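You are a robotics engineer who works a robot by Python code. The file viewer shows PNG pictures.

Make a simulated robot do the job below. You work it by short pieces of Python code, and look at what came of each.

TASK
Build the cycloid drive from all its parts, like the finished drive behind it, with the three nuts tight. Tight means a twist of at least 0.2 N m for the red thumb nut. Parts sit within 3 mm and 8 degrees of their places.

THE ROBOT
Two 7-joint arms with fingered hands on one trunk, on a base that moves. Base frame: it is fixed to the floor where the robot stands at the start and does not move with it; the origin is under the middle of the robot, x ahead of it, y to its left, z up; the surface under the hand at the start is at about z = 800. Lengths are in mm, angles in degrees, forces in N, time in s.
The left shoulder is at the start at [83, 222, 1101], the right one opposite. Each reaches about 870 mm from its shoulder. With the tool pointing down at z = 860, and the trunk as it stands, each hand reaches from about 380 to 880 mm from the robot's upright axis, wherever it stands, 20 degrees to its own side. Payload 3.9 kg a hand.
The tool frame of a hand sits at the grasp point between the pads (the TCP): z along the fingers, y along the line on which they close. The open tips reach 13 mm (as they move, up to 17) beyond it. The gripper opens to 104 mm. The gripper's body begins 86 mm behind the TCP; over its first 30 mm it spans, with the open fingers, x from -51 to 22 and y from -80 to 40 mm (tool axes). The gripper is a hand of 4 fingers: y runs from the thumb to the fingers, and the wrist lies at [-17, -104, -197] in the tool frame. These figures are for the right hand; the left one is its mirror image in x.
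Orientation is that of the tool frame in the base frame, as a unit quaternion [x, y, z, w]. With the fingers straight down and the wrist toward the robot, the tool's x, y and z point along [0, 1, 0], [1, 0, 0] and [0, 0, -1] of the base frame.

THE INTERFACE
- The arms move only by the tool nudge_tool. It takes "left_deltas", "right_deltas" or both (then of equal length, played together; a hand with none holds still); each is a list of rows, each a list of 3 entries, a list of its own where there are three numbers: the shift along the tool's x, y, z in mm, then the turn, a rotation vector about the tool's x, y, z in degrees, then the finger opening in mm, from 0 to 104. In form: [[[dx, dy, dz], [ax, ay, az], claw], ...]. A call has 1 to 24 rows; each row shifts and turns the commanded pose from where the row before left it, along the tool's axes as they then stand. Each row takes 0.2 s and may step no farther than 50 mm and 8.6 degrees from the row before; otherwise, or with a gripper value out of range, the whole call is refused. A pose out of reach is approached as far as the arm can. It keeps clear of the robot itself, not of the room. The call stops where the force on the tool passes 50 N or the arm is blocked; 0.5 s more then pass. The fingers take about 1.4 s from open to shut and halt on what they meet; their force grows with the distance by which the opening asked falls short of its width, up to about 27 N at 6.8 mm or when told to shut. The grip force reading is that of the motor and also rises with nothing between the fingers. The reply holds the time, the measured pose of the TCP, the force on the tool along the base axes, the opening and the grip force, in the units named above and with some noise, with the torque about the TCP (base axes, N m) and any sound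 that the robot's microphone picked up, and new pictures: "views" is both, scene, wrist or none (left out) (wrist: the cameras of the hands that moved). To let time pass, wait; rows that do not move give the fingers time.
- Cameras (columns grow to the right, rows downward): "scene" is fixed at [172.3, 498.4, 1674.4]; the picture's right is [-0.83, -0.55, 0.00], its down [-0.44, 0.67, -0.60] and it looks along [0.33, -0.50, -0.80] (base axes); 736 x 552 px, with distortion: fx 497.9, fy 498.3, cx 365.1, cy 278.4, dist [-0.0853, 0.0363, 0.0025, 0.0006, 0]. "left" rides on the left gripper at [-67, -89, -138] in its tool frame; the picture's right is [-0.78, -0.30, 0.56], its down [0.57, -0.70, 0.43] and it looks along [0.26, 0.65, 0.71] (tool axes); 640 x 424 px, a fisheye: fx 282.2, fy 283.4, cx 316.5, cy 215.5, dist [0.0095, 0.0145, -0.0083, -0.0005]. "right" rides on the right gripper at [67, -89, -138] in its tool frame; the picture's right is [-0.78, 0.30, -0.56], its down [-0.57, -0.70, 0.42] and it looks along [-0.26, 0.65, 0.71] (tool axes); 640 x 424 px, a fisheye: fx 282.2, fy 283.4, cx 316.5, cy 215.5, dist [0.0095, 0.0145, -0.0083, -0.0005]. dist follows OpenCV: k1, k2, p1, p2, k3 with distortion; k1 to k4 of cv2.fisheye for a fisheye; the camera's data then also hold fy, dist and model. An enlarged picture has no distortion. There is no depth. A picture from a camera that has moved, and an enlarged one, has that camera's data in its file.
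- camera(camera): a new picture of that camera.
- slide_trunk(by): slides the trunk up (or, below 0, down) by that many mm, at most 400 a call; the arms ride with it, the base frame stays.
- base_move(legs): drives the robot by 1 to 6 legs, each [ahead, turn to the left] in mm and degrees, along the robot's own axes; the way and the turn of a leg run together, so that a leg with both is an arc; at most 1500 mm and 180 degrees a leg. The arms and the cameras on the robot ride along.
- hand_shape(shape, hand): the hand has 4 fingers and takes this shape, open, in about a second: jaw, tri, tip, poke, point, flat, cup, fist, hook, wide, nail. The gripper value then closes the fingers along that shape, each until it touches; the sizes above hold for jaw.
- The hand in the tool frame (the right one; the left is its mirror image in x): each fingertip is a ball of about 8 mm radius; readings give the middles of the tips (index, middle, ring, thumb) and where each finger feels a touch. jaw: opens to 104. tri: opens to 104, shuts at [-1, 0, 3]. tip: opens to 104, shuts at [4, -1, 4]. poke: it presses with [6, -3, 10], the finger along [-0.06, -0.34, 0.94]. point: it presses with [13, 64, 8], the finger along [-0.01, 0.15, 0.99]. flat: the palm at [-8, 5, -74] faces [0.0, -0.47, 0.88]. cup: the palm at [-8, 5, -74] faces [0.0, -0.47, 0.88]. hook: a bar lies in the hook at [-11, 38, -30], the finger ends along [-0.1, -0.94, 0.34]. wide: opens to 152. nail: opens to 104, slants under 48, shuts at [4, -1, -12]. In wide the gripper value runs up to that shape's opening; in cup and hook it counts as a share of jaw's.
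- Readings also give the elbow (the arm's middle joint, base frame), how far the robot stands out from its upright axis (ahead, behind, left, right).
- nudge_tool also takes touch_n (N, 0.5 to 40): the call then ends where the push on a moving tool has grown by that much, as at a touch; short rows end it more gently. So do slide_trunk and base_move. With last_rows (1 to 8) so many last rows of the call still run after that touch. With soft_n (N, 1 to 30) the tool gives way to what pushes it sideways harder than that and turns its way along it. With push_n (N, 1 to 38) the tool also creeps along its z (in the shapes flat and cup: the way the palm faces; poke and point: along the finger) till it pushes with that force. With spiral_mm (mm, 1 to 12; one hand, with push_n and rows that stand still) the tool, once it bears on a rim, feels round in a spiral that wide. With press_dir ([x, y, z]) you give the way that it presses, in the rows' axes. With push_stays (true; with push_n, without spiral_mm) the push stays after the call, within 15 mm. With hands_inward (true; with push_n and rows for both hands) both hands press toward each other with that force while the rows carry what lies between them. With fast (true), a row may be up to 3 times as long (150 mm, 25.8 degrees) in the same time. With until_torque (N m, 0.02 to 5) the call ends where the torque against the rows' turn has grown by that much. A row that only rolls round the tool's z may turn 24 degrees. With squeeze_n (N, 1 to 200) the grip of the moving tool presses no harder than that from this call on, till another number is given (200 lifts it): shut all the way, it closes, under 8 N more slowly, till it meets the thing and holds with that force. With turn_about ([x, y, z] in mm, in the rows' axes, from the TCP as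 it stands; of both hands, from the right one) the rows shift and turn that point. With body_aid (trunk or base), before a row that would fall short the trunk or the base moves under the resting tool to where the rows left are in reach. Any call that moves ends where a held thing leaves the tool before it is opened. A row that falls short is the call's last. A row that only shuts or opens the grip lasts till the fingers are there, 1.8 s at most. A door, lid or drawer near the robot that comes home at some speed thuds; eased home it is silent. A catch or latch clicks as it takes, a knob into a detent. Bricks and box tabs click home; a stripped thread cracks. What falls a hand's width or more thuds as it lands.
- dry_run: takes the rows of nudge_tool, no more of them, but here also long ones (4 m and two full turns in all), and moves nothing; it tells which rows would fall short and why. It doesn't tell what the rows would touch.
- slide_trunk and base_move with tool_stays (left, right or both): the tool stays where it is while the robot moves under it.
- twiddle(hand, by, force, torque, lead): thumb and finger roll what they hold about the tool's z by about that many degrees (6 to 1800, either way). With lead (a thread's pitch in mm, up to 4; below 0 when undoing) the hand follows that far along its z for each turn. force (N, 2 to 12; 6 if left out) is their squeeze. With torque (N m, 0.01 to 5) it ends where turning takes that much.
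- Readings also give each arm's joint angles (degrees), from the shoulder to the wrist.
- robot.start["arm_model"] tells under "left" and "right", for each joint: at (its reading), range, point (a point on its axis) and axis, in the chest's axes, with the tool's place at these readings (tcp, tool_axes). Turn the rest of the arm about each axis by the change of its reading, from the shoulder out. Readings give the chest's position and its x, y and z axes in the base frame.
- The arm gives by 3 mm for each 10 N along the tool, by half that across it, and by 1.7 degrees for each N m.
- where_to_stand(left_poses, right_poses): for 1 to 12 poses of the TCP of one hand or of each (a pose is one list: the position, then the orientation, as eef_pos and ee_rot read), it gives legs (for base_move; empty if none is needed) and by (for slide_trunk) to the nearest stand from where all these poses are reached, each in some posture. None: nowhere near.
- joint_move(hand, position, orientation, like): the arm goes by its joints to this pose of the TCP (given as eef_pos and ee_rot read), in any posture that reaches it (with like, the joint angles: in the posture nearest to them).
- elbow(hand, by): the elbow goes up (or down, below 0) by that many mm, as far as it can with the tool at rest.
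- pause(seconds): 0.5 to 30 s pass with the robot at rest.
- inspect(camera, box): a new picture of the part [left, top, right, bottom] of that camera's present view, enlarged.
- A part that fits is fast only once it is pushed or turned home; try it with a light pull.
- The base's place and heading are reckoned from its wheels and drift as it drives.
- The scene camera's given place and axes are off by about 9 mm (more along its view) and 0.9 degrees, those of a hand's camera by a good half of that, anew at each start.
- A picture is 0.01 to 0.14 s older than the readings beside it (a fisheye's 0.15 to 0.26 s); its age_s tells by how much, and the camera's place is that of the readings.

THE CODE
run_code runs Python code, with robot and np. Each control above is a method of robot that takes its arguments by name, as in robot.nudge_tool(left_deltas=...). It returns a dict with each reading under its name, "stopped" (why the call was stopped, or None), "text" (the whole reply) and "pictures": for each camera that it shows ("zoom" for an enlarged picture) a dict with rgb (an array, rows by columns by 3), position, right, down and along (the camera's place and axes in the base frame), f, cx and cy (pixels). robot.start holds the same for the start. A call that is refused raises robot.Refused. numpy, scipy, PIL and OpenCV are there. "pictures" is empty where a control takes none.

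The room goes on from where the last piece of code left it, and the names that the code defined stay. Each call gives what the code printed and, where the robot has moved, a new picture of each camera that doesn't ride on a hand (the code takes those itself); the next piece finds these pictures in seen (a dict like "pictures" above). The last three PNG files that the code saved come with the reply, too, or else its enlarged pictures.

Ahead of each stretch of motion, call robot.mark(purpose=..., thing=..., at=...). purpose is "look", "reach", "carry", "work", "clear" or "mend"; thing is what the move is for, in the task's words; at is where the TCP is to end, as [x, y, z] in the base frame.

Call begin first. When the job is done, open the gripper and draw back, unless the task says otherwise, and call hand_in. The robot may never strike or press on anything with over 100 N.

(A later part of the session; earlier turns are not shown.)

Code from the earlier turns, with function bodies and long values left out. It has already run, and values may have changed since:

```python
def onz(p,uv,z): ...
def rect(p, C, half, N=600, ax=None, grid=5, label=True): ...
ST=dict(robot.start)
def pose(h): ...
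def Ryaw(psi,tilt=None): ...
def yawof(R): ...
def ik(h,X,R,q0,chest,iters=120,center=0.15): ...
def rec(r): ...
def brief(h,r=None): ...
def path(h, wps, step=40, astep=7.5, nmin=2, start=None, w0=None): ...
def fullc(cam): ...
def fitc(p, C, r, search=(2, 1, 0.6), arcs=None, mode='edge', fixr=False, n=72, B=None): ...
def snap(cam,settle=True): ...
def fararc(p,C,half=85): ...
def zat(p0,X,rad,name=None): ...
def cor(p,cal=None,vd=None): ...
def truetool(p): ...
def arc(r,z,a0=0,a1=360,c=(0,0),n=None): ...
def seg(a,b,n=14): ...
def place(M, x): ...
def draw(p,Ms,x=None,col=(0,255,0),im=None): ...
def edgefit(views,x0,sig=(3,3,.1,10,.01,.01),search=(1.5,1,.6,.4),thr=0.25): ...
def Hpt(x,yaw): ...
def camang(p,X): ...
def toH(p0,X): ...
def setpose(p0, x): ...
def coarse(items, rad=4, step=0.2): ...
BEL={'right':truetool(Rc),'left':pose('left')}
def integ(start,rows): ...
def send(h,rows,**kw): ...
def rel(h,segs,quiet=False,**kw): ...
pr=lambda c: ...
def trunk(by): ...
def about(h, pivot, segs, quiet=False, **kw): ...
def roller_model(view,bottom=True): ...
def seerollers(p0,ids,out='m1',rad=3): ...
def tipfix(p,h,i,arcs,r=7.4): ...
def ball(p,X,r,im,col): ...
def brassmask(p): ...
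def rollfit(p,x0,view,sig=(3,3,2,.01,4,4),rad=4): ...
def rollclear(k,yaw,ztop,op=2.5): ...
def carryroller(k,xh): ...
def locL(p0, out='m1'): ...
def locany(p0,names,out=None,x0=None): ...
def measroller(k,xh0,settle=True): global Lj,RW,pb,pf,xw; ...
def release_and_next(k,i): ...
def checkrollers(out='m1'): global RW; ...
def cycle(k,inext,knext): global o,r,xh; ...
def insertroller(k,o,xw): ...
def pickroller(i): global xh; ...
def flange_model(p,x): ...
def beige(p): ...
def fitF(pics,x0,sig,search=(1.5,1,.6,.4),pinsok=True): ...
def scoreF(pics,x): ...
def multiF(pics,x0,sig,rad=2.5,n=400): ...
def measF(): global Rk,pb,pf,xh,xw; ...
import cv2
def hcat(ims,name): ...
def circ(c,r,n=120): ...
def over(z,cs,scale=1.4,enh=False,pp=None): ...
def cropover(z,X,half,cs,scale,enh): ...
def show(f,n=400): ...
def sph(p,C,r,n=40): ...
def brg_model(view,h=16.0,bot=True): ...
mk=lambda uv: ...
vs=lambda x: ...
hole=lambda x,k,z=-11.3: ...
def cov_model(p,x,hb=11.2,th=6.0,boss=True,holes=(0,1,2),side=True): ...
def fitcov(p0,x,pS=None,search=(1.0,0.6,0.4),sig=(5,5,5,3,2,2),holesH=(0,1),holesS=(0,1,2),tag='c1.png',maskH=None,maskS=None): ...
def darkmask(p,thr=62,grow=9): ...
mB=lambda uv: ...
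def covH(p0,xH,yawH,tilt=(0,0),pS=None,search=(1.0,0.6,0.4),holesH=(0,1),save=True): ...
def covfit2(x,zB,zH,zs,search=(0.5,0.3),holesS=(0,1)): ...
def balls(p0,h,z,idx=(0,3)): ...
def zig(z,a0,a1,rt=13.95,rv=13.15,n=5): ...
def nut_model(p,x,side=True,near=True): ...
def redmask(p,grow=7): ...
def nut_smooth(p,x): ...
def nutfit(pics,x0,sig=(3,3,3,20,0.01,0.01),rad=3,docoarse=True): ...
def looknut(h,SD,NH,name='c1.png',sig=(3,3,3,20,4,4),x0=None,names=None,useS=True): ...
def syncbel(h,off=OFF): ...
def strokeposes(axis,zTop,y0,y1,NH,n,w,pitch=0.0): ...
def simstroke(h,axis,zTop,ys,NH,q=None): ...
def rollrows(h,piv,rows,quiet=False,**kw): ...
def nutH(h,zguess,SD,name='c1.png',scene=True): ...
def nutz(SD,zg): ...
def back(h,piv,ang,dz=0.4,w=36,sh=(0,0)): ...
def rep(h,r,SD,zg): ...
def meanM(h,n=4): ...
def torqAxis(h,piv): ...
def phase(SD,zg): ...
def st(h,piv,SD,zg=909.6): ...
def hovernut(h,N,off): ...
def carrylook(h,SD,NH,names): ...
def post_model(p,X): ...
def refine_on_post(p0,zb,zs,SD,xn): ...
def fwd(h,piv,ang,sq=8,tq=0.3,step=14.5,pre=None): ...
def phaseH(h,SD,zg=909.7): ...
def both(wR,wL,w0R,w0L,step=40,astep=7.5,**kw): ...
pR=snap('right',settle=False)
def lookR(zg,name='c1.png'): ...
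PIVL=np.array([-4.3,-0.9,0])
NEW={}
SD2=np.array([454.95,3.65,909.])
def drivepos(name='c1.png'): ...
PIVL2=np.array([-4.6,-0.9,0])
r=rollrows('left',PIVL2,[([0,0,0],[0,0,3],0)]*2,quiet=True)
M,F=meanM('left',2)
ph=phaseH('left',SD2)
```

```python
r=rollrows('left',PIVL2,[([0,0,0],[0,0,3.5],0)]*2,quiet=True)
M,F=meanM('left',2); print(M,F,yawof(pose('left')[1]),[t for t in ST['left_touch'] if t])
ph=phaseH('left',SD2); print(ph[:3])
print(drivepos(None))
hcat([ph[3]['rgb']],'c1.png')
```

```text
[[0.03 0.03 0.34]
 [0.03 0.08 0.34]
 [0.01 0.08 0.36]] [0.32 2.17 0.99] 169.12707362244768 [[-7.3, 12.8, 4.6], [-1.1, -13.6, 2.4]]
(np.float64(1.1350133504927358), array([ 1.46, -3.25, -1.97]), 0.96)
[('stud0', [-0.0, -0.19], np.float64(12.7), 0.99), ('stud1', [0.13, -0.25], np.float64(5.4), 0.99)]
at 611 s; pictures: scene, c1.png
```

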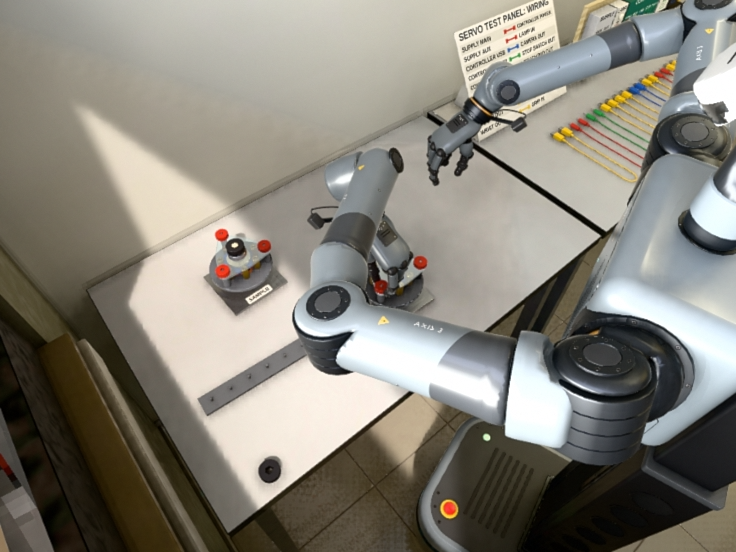

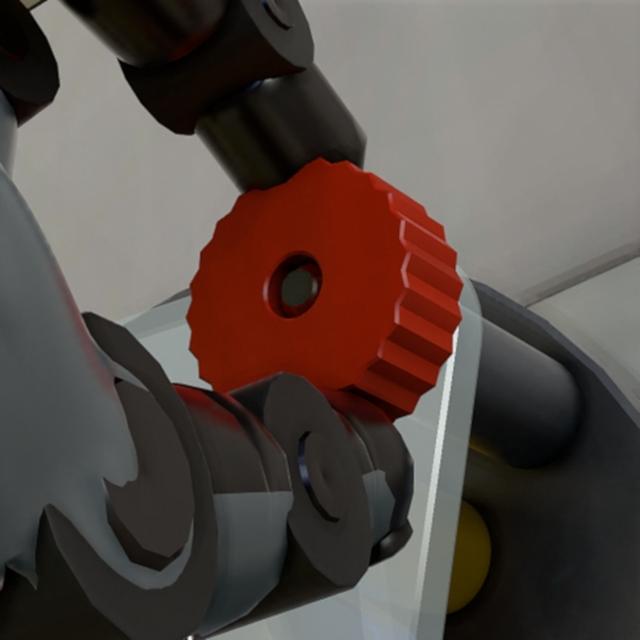

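```python
pS=fullc('scene')
zp=zat(pS,np.array([443,383,810.]),30,'pulS2')
def hexl(r,z,ks=range(6),n=8,m=0.18):
    L=[]
    for k in ks:
        A=np.array([r*np.cos(np.radians(60*k)),r*np.sin(np.radians(60*k)),z]); Bq=np.array([r*np.cos(np.radians(60*k+60)),r*np.sin(np.radians(60*k+60)),z])
        L.append(A+(Bq-A)*np.linspace(m,1-m,n)[:,None])
    return L
for zt in (814.6,815.6):
    c=fitc(zp,np.array([443.5,383,zt]),18.8,search=(3,1.5,0.6),arcs=fararc(zp,np.array([443,383,zt]),100)); print(c)
PU=c[0].copy()
a=rect(zp,PU,22,N=880,grid=2,label=False)
lab=cv2.cvtColor(np.array(a),cv2.COLOR_RGB2LAB); lab[...,0]=np.clip(lab[...,0].astype(int)*2.5,0,255); a2=cv2.cvtColor(lab,cv2.COLOR_LAB2RGB)
hcat([a2,draw(zp,[seg(PU,PU+[15,0,0],20),seg(PU,PU+[0,8,0],6)])],'c1.png')
```

```text
(array([442.68, 382.92, 814.6 ]), np.float64(18.965718347396415), 0.021487721973272533)
(array([442.36, 383.06, 815.6 ]), np.float64(18.948427052786315), 0.02581800992455187)
at 611 s; pictures: pulS2.png, c1.png
```

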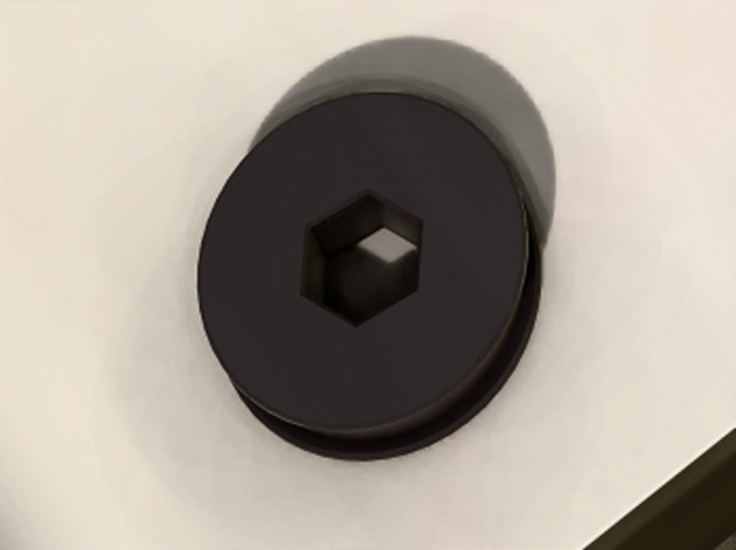

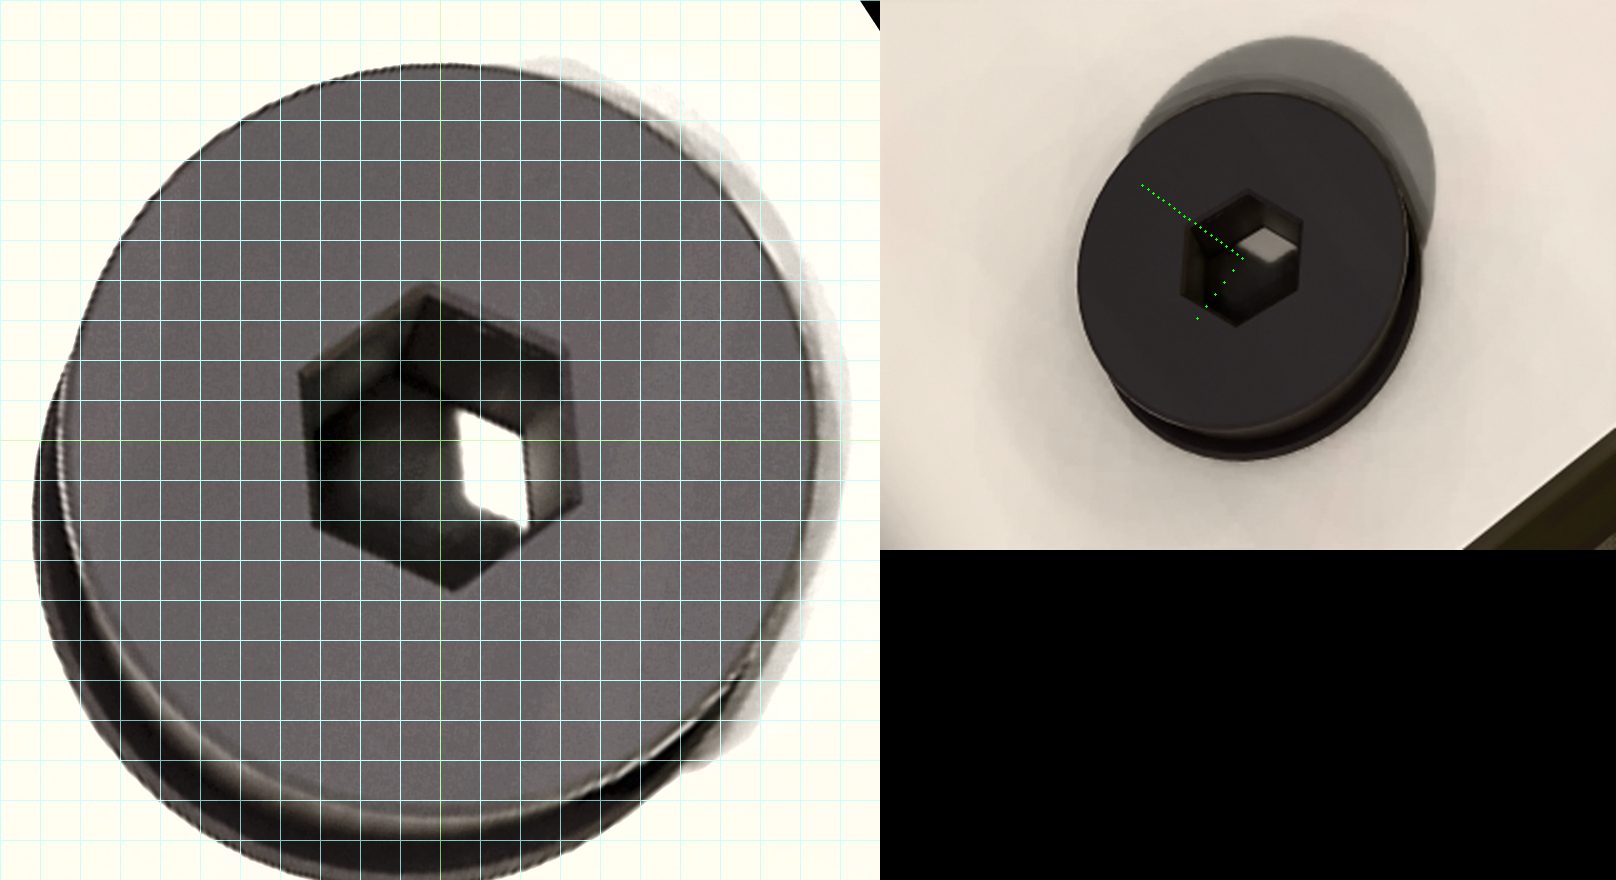

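```python
PU=np.array([442.5,383.0,815.0])
BEL['left']=(np.r_[SD2[:2],909.9]-Hpt(np.array([0.2,-3.8,-0.5]),yawof(pose('left')[1])),pose('left')[1])
robot.mark(purpose='clear',thing='red thumb nut',at=[float(v) for v in (BEL['left'][0]+[0,0,35]).round(1)])
r=rel('left',[([0,0,0],0,36,1),([0,0,35],0,40,2)])
robot.mark(purpose='reach',thing='pulley',at=[442.5,383.,814.])
yawU=-25
y0=yawof(BEL['left'][1]); print(y0)
rows=path('left',[([455,90,955],y0+50,44),([450,250,925],y0+120,50),(PU+[0,0,45],y0+(yawU-y0)%360,56)],start=BEL['left'],w0=40,astep=8)
print(len(rows),np.round([r_[1][2] for r_ in rows],1))
```

```text
t=613.0 left pos [454.9  -0.1 945.3] yaw 168.64 z-axis [0.18 0.15] w 39.2 gf 0.1 F [0.1, -0.4, 0.1] M [0.02, -0.01, 0.01] stop: None
   tips [[-9.7, 26.6, 4.1], [11.2, -3.4, -45.9], [30.2, -7.1, -54.9], [0.9, -28.9, 3.0]] q [79.5, 28.9, -74.8, 86.9, 116.5, -103.1, -115.8] chest 1221.0
    {"left joints allow a turn about the tool's z of": [70.0, -260.0]}
   belief [454.43  -0.12 945.4 ] 169.13
169.12707362244768
22 [-3.3 -6.5 -8.1 -8.1 -8.1 -8.1 -8.1 -8.1 -8.1 -8.1 -8.1 -8.1 -8.1 -8.1 -8.1 -8.1 -8.1 -8.1 -8.1 -8.1 -6.5 -3.3]
at 613 s; pictures: scene
```

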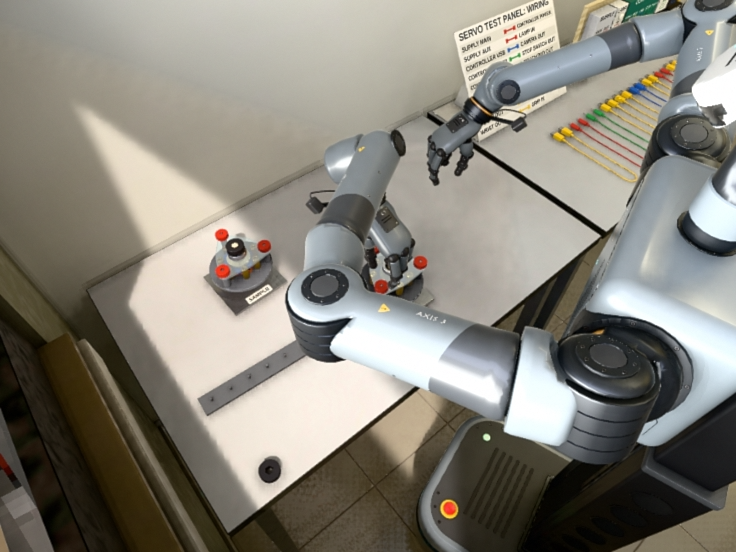

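```python
q=np.array(ST['left_joint angles'],float); ch=np.array(ST['chest position'])
b=BEL['left']
for i,row in enumerate(rows):
    b=integ(b,[row]); q,e,mg,el=ik('left',b[0],b[1],q,ch,20,0.02)
    if i%3==0 or i==len(rows)-1: print(i,b[0].round(),round(yawof(b[1])),q.round(),round(mg),el.round())
q,e,mg,el=ik('left',PU,b[1],q,ch,20,0.02); print(q.round(),el.round())
pR2=snap('right',settle=False); pL2=snap('left',settle=False)
hcat([cv2.resize(pR2['rgb'],None,fx=1.5,fy=1.5),cv2.resize(pL2['rgb'],None,fx=1.5,fy=1.5)],'c1.png')
for uv in ([88,290],[232,532],[45,338],[140,551],[35,350],[75,551],[0,320]):
    print(uv,[np.ravel(onz(cor(pS),np.array(uv,float),z)).round().tolist() for z in (0,800,1100)])
```

```text
0 [455.   5. 947.] 172 [  80.   31.  -75.   88.  118. -101. -113.] 14 [ 375.  270. 1207.]
3 [455.  44. 953.] -165 [ 74.  43. -71.  96. 120. -93. -98.] 22 [ 355.  336. 1204.]
6 [455.  91. 955.] -140 [ 67.  58. -66. 106. 121. -82. -83.] 33 [ 313.  403. 1205.]
9 [454. 142. 950.] -116 [ 60.  73. -63. 115. 120. -68. -70.] 29 [ 257.  457. 1220.]
12 [452. 198. 938.] -92 [ 54.  87. -63. 122. 118. -52. -57.] 22 [ 195.  490. 1246.]
15 [450. 259. 922.] -67 [ 48. 100. -66. 128. 114. -36. -42.] 16 [ 143.  502. 1278.]
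18 [446. 328. 891.] -43 [ 41. 107. -73. 130.  95. -19. -15.] 14 [ 111.  502. 1295.]
21 [443. 383. 860.] -25 [ 27. 108. -74. 124.  42.  -6.  41.] 20 [ 100.  505. 1290.]
[ 16.  99. -66. 116.  27.  -5.  51.] [ 106.  511. 1248.]
[88, 290] [[1829.0, 124.0, 0.0], [1041.0, 305.0, 800.0], [745.0, 373.0, 1100.0]]
[232, 532] [[674.0, 482.0, 0.0], [434.0, 493.0, 800.0], [344.0, 497.0, 1100.0]]
[45, 338] [[1782.0, 377.0, 0.0], [1016.0, 438.0, 800.0], [729.0, 461.0, 1100.0]]
[140, 551] [[874.0, 683.0, 0.0], [539.0, 599.0, 800.0], [413.0, 567.0, 1100.0]]
[35, 350] [[1768.0, 434.0, 0.0], [1009.0, 468.0, 800.0], [724.0, 480.0, 1100.0]]
[75, 551] [[1042.0, 798.0, 0.0], [628.0, 659.0, 800.0], [472.0, 607.0, 1100.0]]
[0, 320] [[2020.0, 431.0, 0.0], [1141.0, 466.0, 800.0], [811.0, 480.0, 1100.0]]
at 613 s; pictures: c1.png
```

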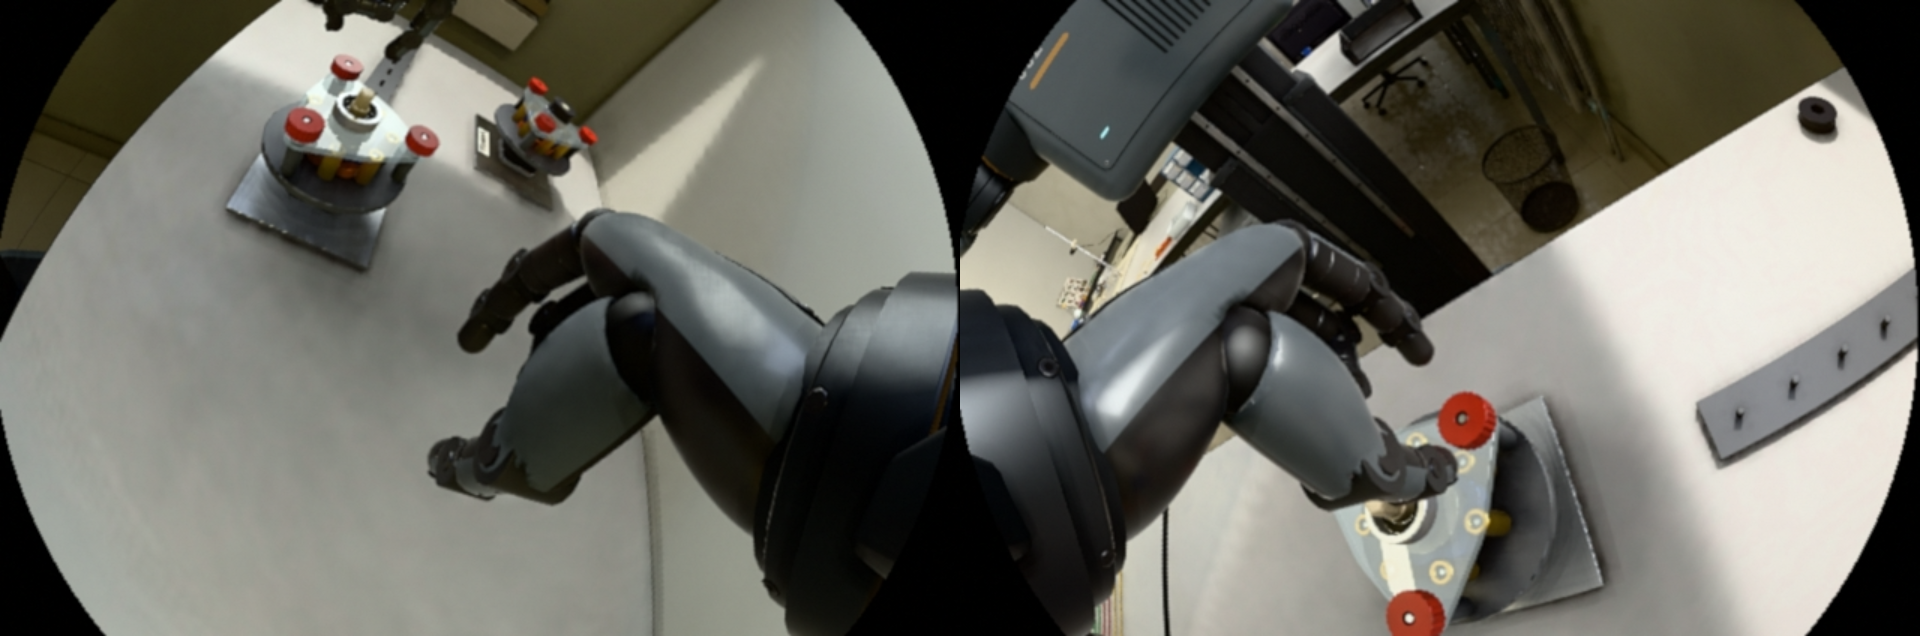

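```python
def simpath(h,rows,q=None,b=None,every=3):
    q=np.array(ST[h+'_joint angles'] if q is None else q,float); ch=np.array(ST['chest position']); b=BEL[h] if b is None else b
    for i,row in enumerate(rows):
        b=integ(b,[row]); q,e,mg,el=ik(h,b[0],b[1],q,ch,20,0.02)
        if i%every==0 or i==len(rows)-1: print('  ',i,b[0].round(),round(yawof(b[1])),q.round(),round(mg),el.round())
    return q,b
for yU in (-60,15):
    print(yU)
    tot=(yU-y0)%360
    rows=path('left',[([455,90,955],y0+tot*0.35,44),([450,250,925],y0+tot*0.8,50),(PU+[0,0,45],y0+tot,56)],start=BEL['left'],w0=40,astep=8)
    q,b=simpath('left',rows)
    rows2=path('left',[(PU,yU,50),(PU+[0,-10,50],yU,0),([460,80,945],yU+2,0),([466,-53,945],yU+4,0)],start=b,w0=56)
    q,b=simpath('left',rows2,q,b,4)
```

```text
-60
   0 [455.   5. 947.] 172 [  80.   31.  -75.   88.  118. -101. -113.] 14 [ 375.  270. 1207.]
   3 [455.  48. 954.] -165 [ 74.  44. -70.  97. 121. -93. -98.] 22 [ 353.  339. 1204.]
   6 [455. 101. 955.] -140 [ 67.  59. -66. 107. 121. -82. -84.] 33 [ 308.  409. 1207.]
   9 [453. 161. 946.] -116 [ 59.  75. -63. 115. 121. -68. -72.] 29 [ 247.  464. 1223.]
   12 [451. 234. 929.] -91 [ 51.  90. -62. 120. 122. -53. -64.] 24 [ 180.  495. 1251.]
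   15 [445. 334. 887.] -69 [ 41. 100. -64. 116. 128. -39. -65.] 28 [ 134.  504. 1273.]
   17 [442. 383. 860.] -60 [ 36. 101. -65. 111. 133. -35. -69.] 31 [ 127.  505. 1271.]
   0 [442. 383. 834.] -60 [ 34.  98. -65. 108. 132. -34. -70.] 32 [ 135.  506. 1255.]
   4 [444. 333. 896.] -60 [ 39. 104. -64. 121. 124. -32. -53.] 23 [ 121.  503. 1287.]
   8 [455. 161. 940.] -58 [ 47.  90. -65. 137.  76. -36.   3.] 7 [ 177.  497. 1242.]
   12 [464.  -5. 945.] -57 [ 54.  57. -69. 130.  51. -54.  32.] 14 [ 288.  417. 1153.]
   14 [466. -53. 945.] -56 [ 57.  48. -71. 125.  47. -58.  37.] 19 [ 314.  378. 1137.]
15
   0 [455.   3. 946.] 172 [  80.   31.  -75.   88.  118. -101. -113.] 14 [ 376.  268. 1207.]
   3 [455.  29. 952.] -165 [ 74.  41. -71.  95. 120. -93. -97.] 22 [ 359.  324. 1201.]
   6 [455.  60. 954.] -141 [ 68.  53. -66. 105. 119. -81. -80.] 34 [ 327.  384. 1199.]
   9 [455.  94. 955.] -116 [ 63.  66. -65. 115. 117. -67. -63.] 29 [ 282.  436. 1211.]
   12 [454. 129. 952.] -92 [ 59.  79. -66. 125. 110. -51. -44.] 19 [ 231.  473. 1234.]
   15 [453. 168. 945.] -68 [ 55.  91. -70. 135.  93. -36. -16.] 9 [ 182.  494. 1259.]
   18 [451. 213. 934.] -43 [ 46. 100. -71. 140.  61. -28.  24.] 4 [ 140.  503. 1273.]
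   21 [449. 268. 919.] -19 [ 33. 105. -69. 140.  30. -29.  64.] 4 [ 112.  505. 1284.]
   24 [445. 347. 879.] 5 [ 24. 106. -70. 133.  12. -34.  95.] 11 [ 103.  506. 1283.]
   26 [443. 383. 860.] 15 [ 22. 105. -70. 129.  10. -37. 104.] 15 [ 103.  507. 1276.]
   0 [443. 383. 834.] 15 [ 21. 101. -71. 125.   6. -37. 106.] 19 [ 109.  510. 1254.]
   4 [444. 333. 896.] 15 [ 26. 105. -68. 138.  17. -47. 101.] 6 [ 108.  506. 1278.]
   8 [455. 161. 940.] 17 [ 34.  68. -61. 142.  22. -90.  96.] 2 [ 209.  467. 1134.]
   12 [464.  -5. 945.] 18 [  63.   38.  -80.  126.   33. -104.  115.] 11 [ 341.  328. 1135.]
   14 [466. -53. 945.] 19 [  71.   30.  -84.  119.   39. -103.  121.] 12 [ 364.  279. 1158.]
at 613 s; pictures: none, as the robot has not moved
```

```python
setpose(pL2,BEL['left'][0]); setpose(pR2,BEL['right'][0])
for uv in ([45,130],[80,145],[112,160]):
    print('R',np.ravel(onz(cor(pR2),np.array(uv,float)/1.5,0)).round())
for uv in ([1630-960,140],[1668-960,170]):
    print('L',np.ravel(onz(cor(pL2),np.array(uv,float)/1.5,0)).round())
z1=robot.inspect(camera='scene',box=[0,260,390,552])['pictures']['zoom']['rgb']
z2=robot.inspect(camera='left',box=[380,0,640,200])['pictures']['zoom']['rgb']
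hcat([z1,z2],'c1.png')
```

```text
R [-324.  833.    0.]
R [-155.  772.    0.]
R [-15. 717.   0.]
L [-436.  866.    0.]
L [-218.  813.    0.]
at 613 s; pictures: c1.png
```

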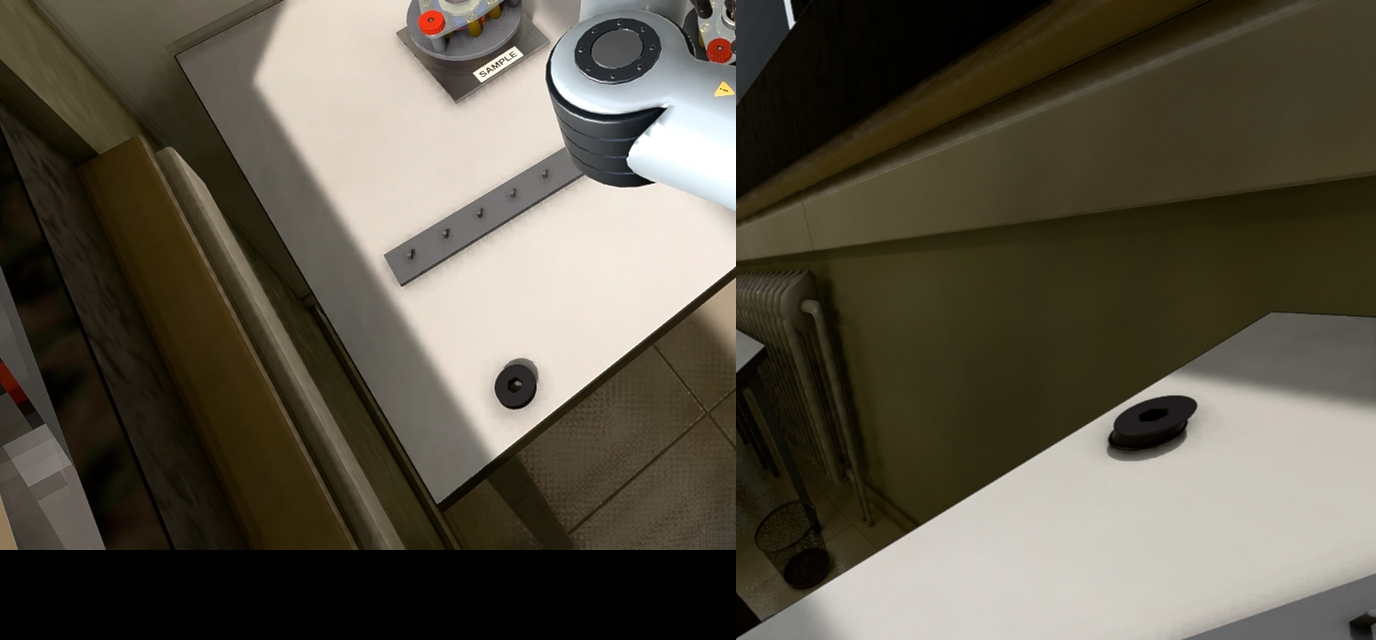

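```python
yawU=10; tot=(yawU-y0)%360
robot.mark(purpose='reach',thing='pulley',at=[442.5,383.,814.])
wps=[([475,85,955],y0+tot*0.38,44),([500,235,925],y0+tot*0.8,56),(PU+[0,0,32]-Hpt(np.array([0.5,1.0,0]),yawU),y0+tot,70)]
rows=path('left',wps,start=BEL['left'],w0=40,astep=8.2)
print(len(rows),max(abs(r_[1][2]) for r_ in rows))
q,b=simpath('left',rows,every=4)
for i in range(0,len(rows),13):
    if i==0: print(robot.dry_run(left_deltas=rows[:24])['text'][:100])
r=send('left',rows[:24])
if not r['stopped'] and len(rows)>24: r=send('left',rows[24:])
brief('left',r)
r=rec(robot.hand_shape(shape='tri',hand='left')); brief('left',r)
p0=snap('left')
setpose(p0,(BEL['left'][0]+pose('left')[0]-[0.5,2.0,-1.2])/2)
zb=zat(p0,PU+[0,0,-5],38,'pH')
pS=fullc('scene'); zs=zat(pS,PU+[0,0,0],45,'pS')
def pul_model(p,x,hb=15.0,hexm=True,bot=True):
    v=camang(p,x[:3])-x[3]
    M=[arc(18.95,-0.3,v+95,v+265,n=60)]
    if bot: M.append(arc(18.95,-hb+0.3,v-60,v+60,n=40))
    if hexm: M+=hexl(7.75,0)
    return M
x0=np.r_[PU,5.5,0,0]
hcat([draw(zb,pul_model(zb,x0),x0),draw(zs,pul_model(zs,x0),x0)],'c1.png')
```

```text
26 8.233
   0 [455.   3. 947.] 172 [  80.   30.  -75.   87.  118. -101. -113.] 14 [ 376.  267. 1207.]
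   4 [464.  33. 953.] -156 [ 73.  43. -69.  95. 120. -89. -91.] 26 [ 354.  336. 1199.]
   8 [473.  73. 955.] -123 [ 66.  59. -65. 107. 118. -72. -69.] 37 [ 309.  408. 1203.]
   12 [483. 119. 952.] -90 [ 61.  74. -67. 119. 110. -52. -43.] 25 [ 252.  460. 1227.]
   16 [496. 175. 941.] -58 [ 57.  87. -73. 129.  84. -35.  -2.] 15 [ 199.  488. 1250.]
   20 [498. 250. 920.] -25 [ 44.  95. -72. 132.  45. -32.  49.] 12 [ 152.  503. 1254.]
   24 [449. 368. 855.] 7 [ 22. 103. -70. 127.   9. -32.  97.] 17 [ 106.  508. 1268.]
   25 [442. 382. 847.] 10 [ 20. 103. -70. 126.   6. -32. 102.] 18 [ 103.  508. 1268.]
every row is in reach
left fingertips at the last pose, as now bent (base frame): [[492.0, 331.0, 86
t=619.1 left pos [446.9 382.2 845.6] yaw 9.57 z-axis [ 0.26 -0.22] w 71.9 gf 0.3 F [-0.5, -0.7, -0.2] M [-0.01, -0.01, 0.01] stop: None
   tips [[-11.0, 42.6, 5.0], [11.2, -3.4, -45.9], [30.2, -7.1, -54.9], [0.9, -42.7, 2.8]] q [22.8, 102.6, -73.0, 125.1, 5.3, -31.5, 102.7] chest 1222.8
    {"left joints allow a turn about the tool's z of": [360.0, -110.0]}
t=620.0 left pos [446.8 382.1 845.8] yaw 9.57 z-axis [ 0.17 -0.15] w 92.3 gf 0.1 F [0.2, 0.4, 0.4] M [0.01, 0.03, 0.01] stop: None
   tips [[-12.2, 58.3, 3.4], [11.5, 52.3, 4.6], [30.2, -7.1, -54.9], [0.3, -60.0, 0.5]] q [22.9, 102.6, -73.0, 125.1, 5.5, -31.5, 102.4] chest 1222.8
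at 621 s; pictures: scene, pH.png, pS.png, c1.png
```

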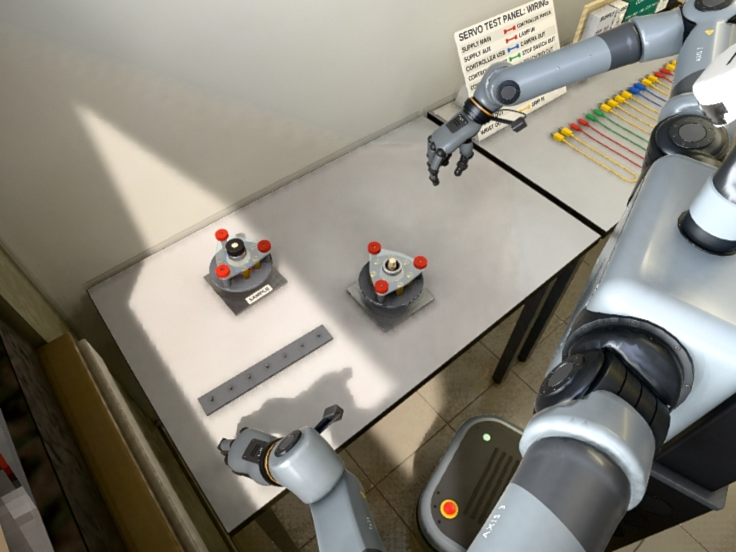

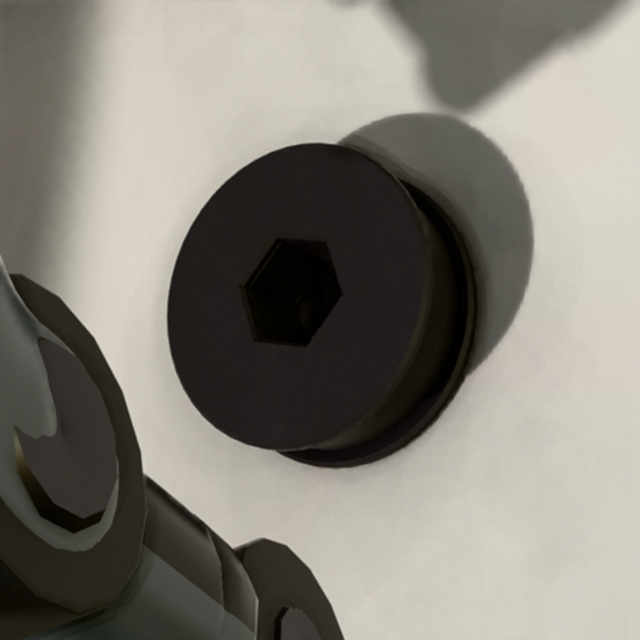

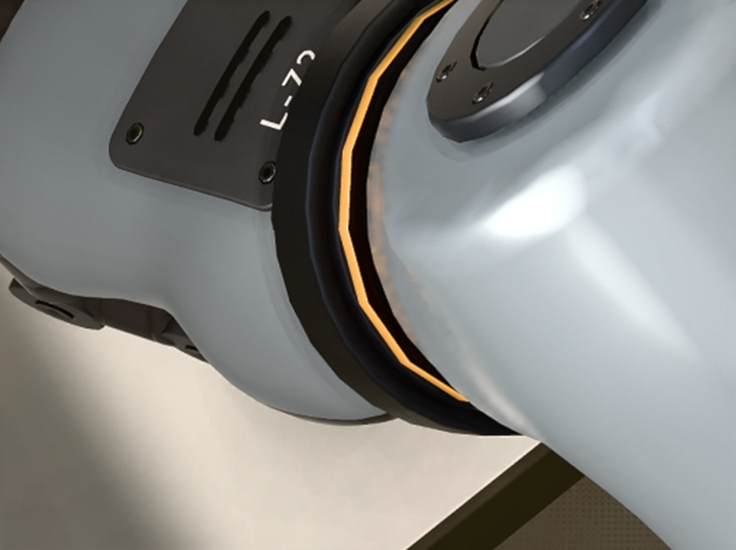

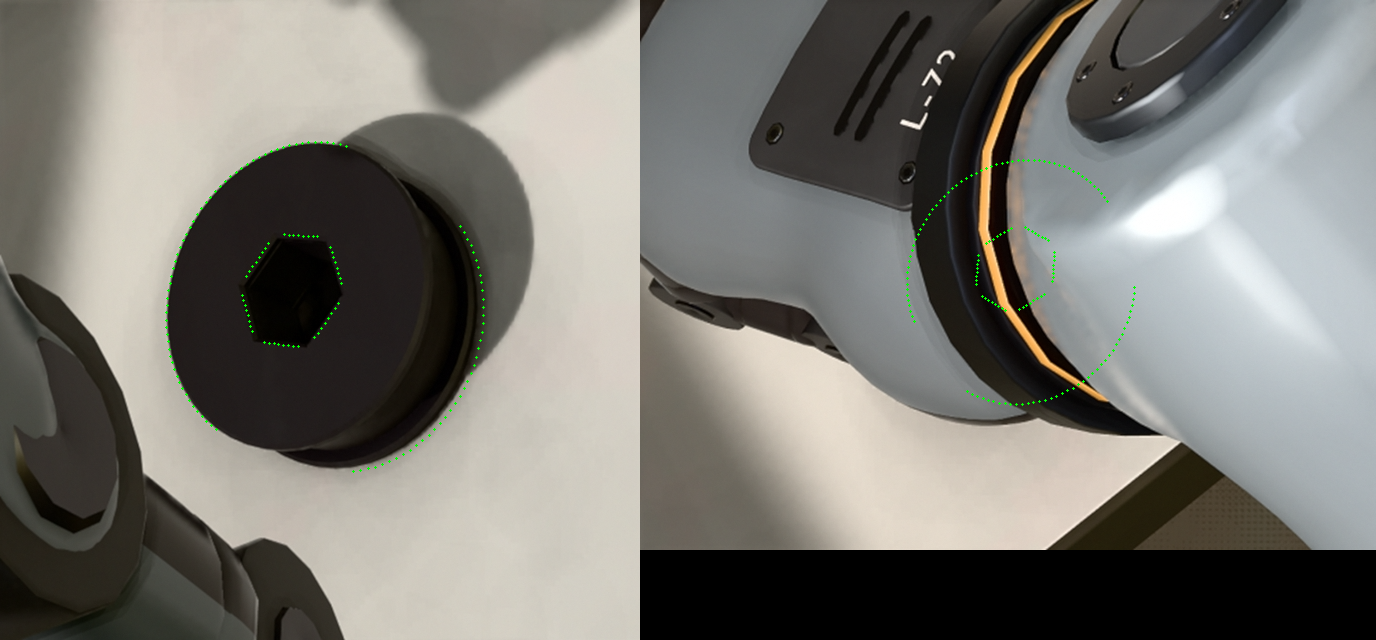

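```python
for hb in (13,13.5,14,14.5):
    xp,e,fr=edgefit([(zb,pul_model(zb,x0,hb))],x0,sig=(5,5,5,10,0.01,0.01),search=(1.0,0.6,0.3),thr=0.1)
    xq,e2,fr2=edgefit([(zp,pul_model(zp,x0,hb))],np.r_[PU[:2],799.6+hb,5.5,0,0],sig=(5,5,0.01,10,0.01,0.01),search=(1.0,0.6,0.3),thr=0.1)
    print(hb,xp,e,fr,toH(p0,xp[:3]),'| scene',xq[:4],e2,fr2)
# shaft hex
Cn=np.array([465.9,-53.2,921.6])
sH=zat(pS,Cn+[0,0,-10],25,'hxS'); 
pR=snap('right',settle=False); setpose(pR,truetool(pR)[0])
rH=zat(pR,Cn+[0,0,-10],25,'hxR')
def shaft_model(p,x):
    v=camang(p,x[:3])-x[3]
    M=[]
    for k in range(6):
        mid=60*k+30; c=np.cos(np.radians(mid-v))
        if c<-0.1: M+=hexl(6.3,0,[k])
        else: M+=hexl(6.3,0,[k])
    s=np.array([-np.sin(np.radians(v)),np.cos(np.radians(v)),0])
    M+=[seg(s*7.45+[0,0,-20],s*7.45+[0,0,-15.5],8),seg(-s*7.45+[0,0,-20],-s*7.45+[0,0,-15.5],8)]
    M+=[arc(15.83,-15.6,n=70)]
    return M
xs0=np.r_[Cn,9.8,0,0]
hcat([draw(z,shaft_model(z,xs0),xs0) for z in (sH,rH)],'c1.png')
```

```text
13 [442.43 382.93 814.99   5.39  -0.    -0.  ] 0.039 0.77 [ -1.58   2.26 -32.01] | scene [443.36 382.65 812.6    5.68] 0.061 0.95
13.5 [442.81 383.38 814.3    5.11  -0.    -0.  ] 0.016 0.84 [ -1.13   2.64 -32.7 ] | scene [443.25 382.7  813.1    5.52] 0.033 0.99
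14 [443.19 383.82 813.62   5.03  -0.    -0.  ] 0.03 0.89 [ -0.69   3.01 -33.38] | scene [443.16 382.74 813.6    5.25] 0.025 1.0
14.5 [443.53 384.23 813.     4.75  -0.    -0.  ] 0.032 0.91 [ -0.28   3.35 -34.  ] | scene [443.06 382.79 814.1    5.21] 0.05 1.0
at 624 s; pictures: hxS.png, hxR.png, c1.png
```

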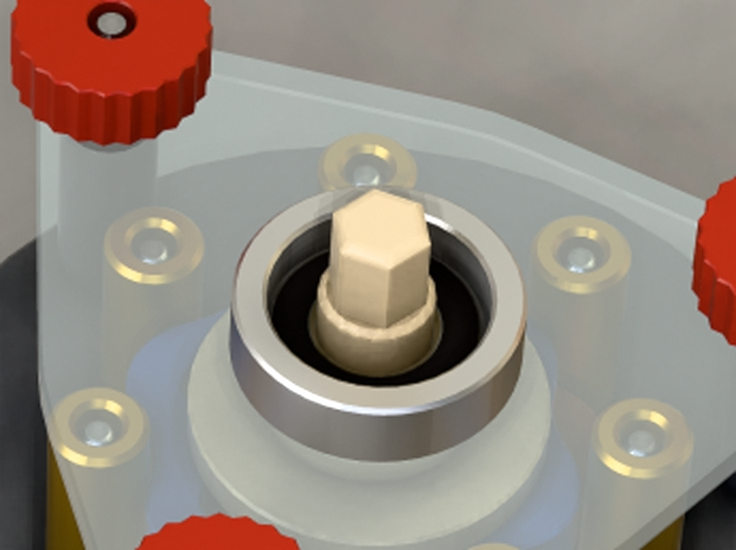

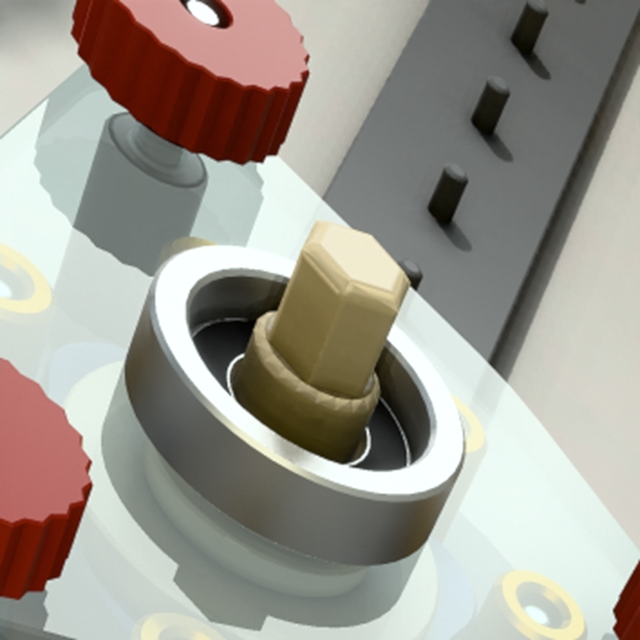

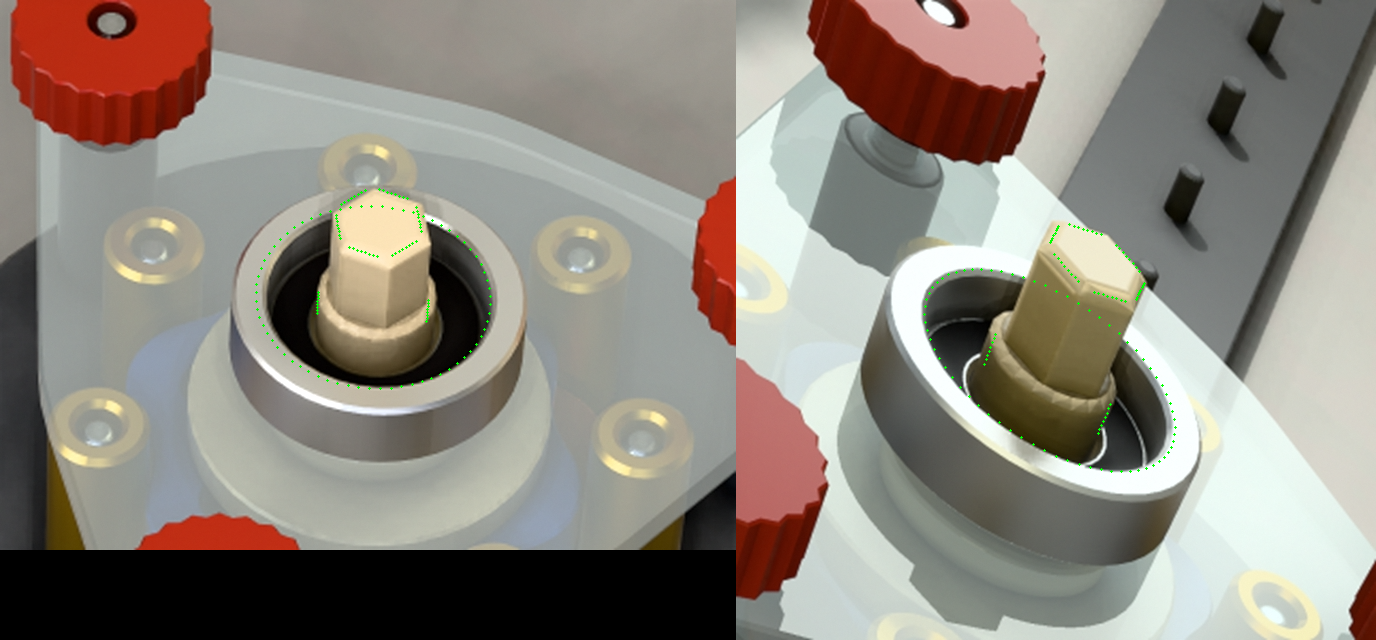

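```python
PU=np.array([443.16,382.74,813.6])
BEL['left']=(PU-Hpt(np.array([-2.0,2.1,-31.7]),9.6),Ryaw(9.6))
d=Hpt(np.array([-1.9,1.8,0]),9.6)
r=rel('left',[(d+[0,0,-16],0,56,3),([0,0,-15.3],0,50,3)],touch_n=3)
r=rel('left',[([0,0,0],0,0,2)],squeeze_n=6)
p0=snap('left'); setpose(p0,BEL['left'][0])
zb=zat(p0,PU+[0,0,-5],36,'pH')
x0=np.r_[PU,5.2,0,0]
print(ST['left_touch'],ST['left_mean force'])
hcat([draw(zb,pul_model(zb,x0,14),x0)],'c1.png')
```

```text
t=627.7 left pos [443.6 383.9 814.3] yaw 9.57 z-axis [ 0.17 -0.15] w 50.5 gf 0.1 F [0.1, 0.9, 0.0] M [-0.02, -0.02, -0.02] stop: None
   tips [[-9.8, 33.0, 4.4], [11.3, 32.9, 4.3], [30.2, -7.1, -54.9], [-0.6, -33.7, 3.1]] q [22.7, 97.6, -76.4, 119.8, -1.3, -31.0, 106.8] chest 1226.9
    {"left joints allow a turn about the tool's z of": [360.0, -120.0]}
   belief [443.31 382.46 814.  ] 9.60
t=629.2 left pos [444.  383.6 814.2] yaw 9.57 z-axis [ 0.17 -0.15] w 29.6 gf 6.3 F [0.0, -0.6, 0.2] M [0.0, -0.02, -0.01] stop: None
   tips [[-8.8, 21.8, 3.9], [10.8, 20.7, 3.8], [30.4, -6.7, -58.9], [0.7, -22.4, 2.2]] q [22.7, 97.6, -76.4, 119.8, -1.2, -31.0, 106.7] chest 1226.9
    {'left_mean force': [0.01, 0.03, 0.33], 'left_touch': [[-7.5, 17.4, 1.1], [7.1, 17.3, 1.9], None, [0.9, -16.1, 0.1]], 'right_mean force': [-0.01, 0.2, -0.04], "left joints allow a turn about the tool's z of": [360.0, -120.0]}
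   belief [443.31 382.46 814.  ] 9.60
[[-6.3, 16.2, 1.6], [8.3, 16.6, 2.1], None, [1.4, -18.3, 0.3]] [0.19, 0.2, 0.0]
at 630 s; pictures: scene, pH.png, c1.png
```

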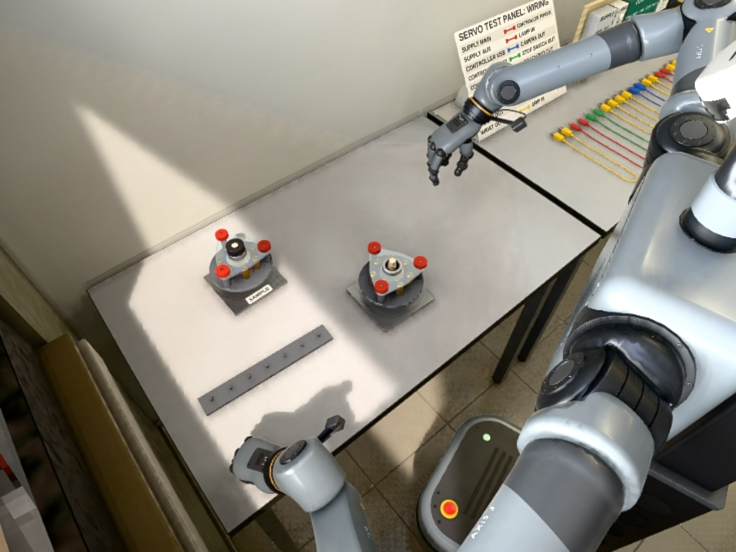

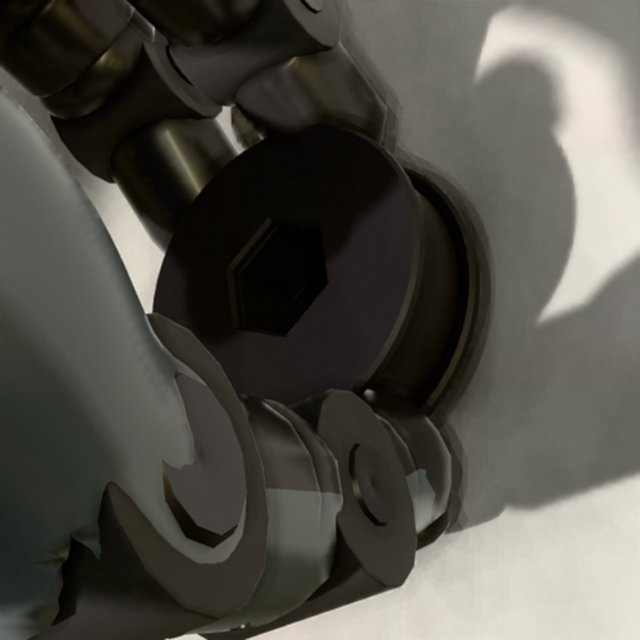

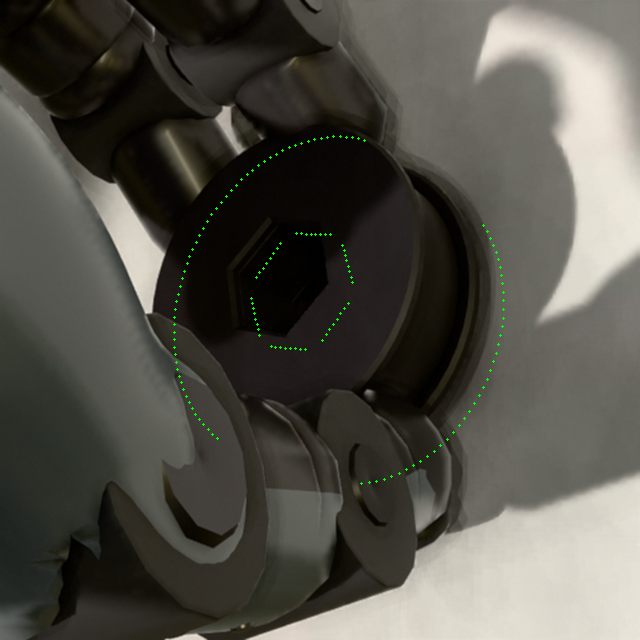

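```python
def bright(z,g=0.5):
    z2=dict(z); z2['rgb']=(255*(z['rgb']/255.)**g).astype(np.uint8); return z2
def pul_model(p,x,hb=14.0,hexm=True,bot=True,near=True):
    v=camang(p,x[:3])-x[3]
    M=[arc(18.95,-0.3,v+95,v+265,n=60)]
    if bot: M.append(arc(18.95,-hb+0.3,v-60,v+60,n=40))
    if near: M.append(arc(18.5,0,v-70,v+70,n=40))
    if hexm: M+=hexl(7.75,0)
    return M
zbb=bright(zb)
mk=lambda uv:(uv[:,1]<385)&((uv[:,0]>190)|(uv[:,1]<310))
xx=x0.copy(); d=coarse([(zbb,place(np.vstack(pul_model(zbb,xx,bot=False,near=False)),xx))],rad=4); print(d); xx[:3]+=d
for it in range(2):
    xx,e,fr=edgefit([(zbb,pul_model(zbb,xx),mk)],xx,sig=(5,5,5,10,4,4),search=(1.2,0.7,0.4) if it==0 else (0.4,0.3),thr=0.1)
print(xx,e,fr,toH(p0,xx[:3]))
def shaft_model(p,x,boss=True):
    v=camang(p,x[:3])-x[3]
    M=hexl(6.15,0)
    for k in range(6):
        c=np.cos(np.radians(60*k-v))
        if c>-0.45:
            A=np.array([6.93*np.cos(np.radians(60*k)),6.93*np.sin(np.radians(60*k)),0]); M.append(seg(A+[0,0,-2],A+[0,0,-12],12))
    return M
xS,e,fr=edgefit([(sH,shaft_model(sH,xs0))],xs0+[-0.3,-0.3,0,0,0,0],sig=(2,2,0.01,10,0.01,0.01),search=(0.7,0.45,0.3),thr=0.1); print('scene hex',xS,e,fr)
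xR,e,fr=edgefit([(rH,shaft_model(rH,xs0))],xs0+[-0.2,0,0,0,0,0],sig=(2,2,0.01,10,0.01,0.01),search=(0.7,0.45,0.3),thr=0.1); print('right hex',xR,e,fr)
hcat([draw(zbb,pul_model(zbb,xx),xx),draw(sH,shaft_model(sH,xS),xS)[:,150:650],draw(rH,shaft_model(rH,xR),xR)],'c1.png')
```

```text
[3. 3. 0.]
[448.11 387.72 809.75   3.63   3.21  -1.77] 0.059 0.75 [ 5.6   4.38 -4.27]
scene hex [465.45 -53.28 921.6   10.08   0.    -0.  ] 0.032 0.91
right hex [465.63 -52.82 921.6   10.36   0.    -0.  ] 0.04 0.98
at 630 s; pictures: c1.png
```

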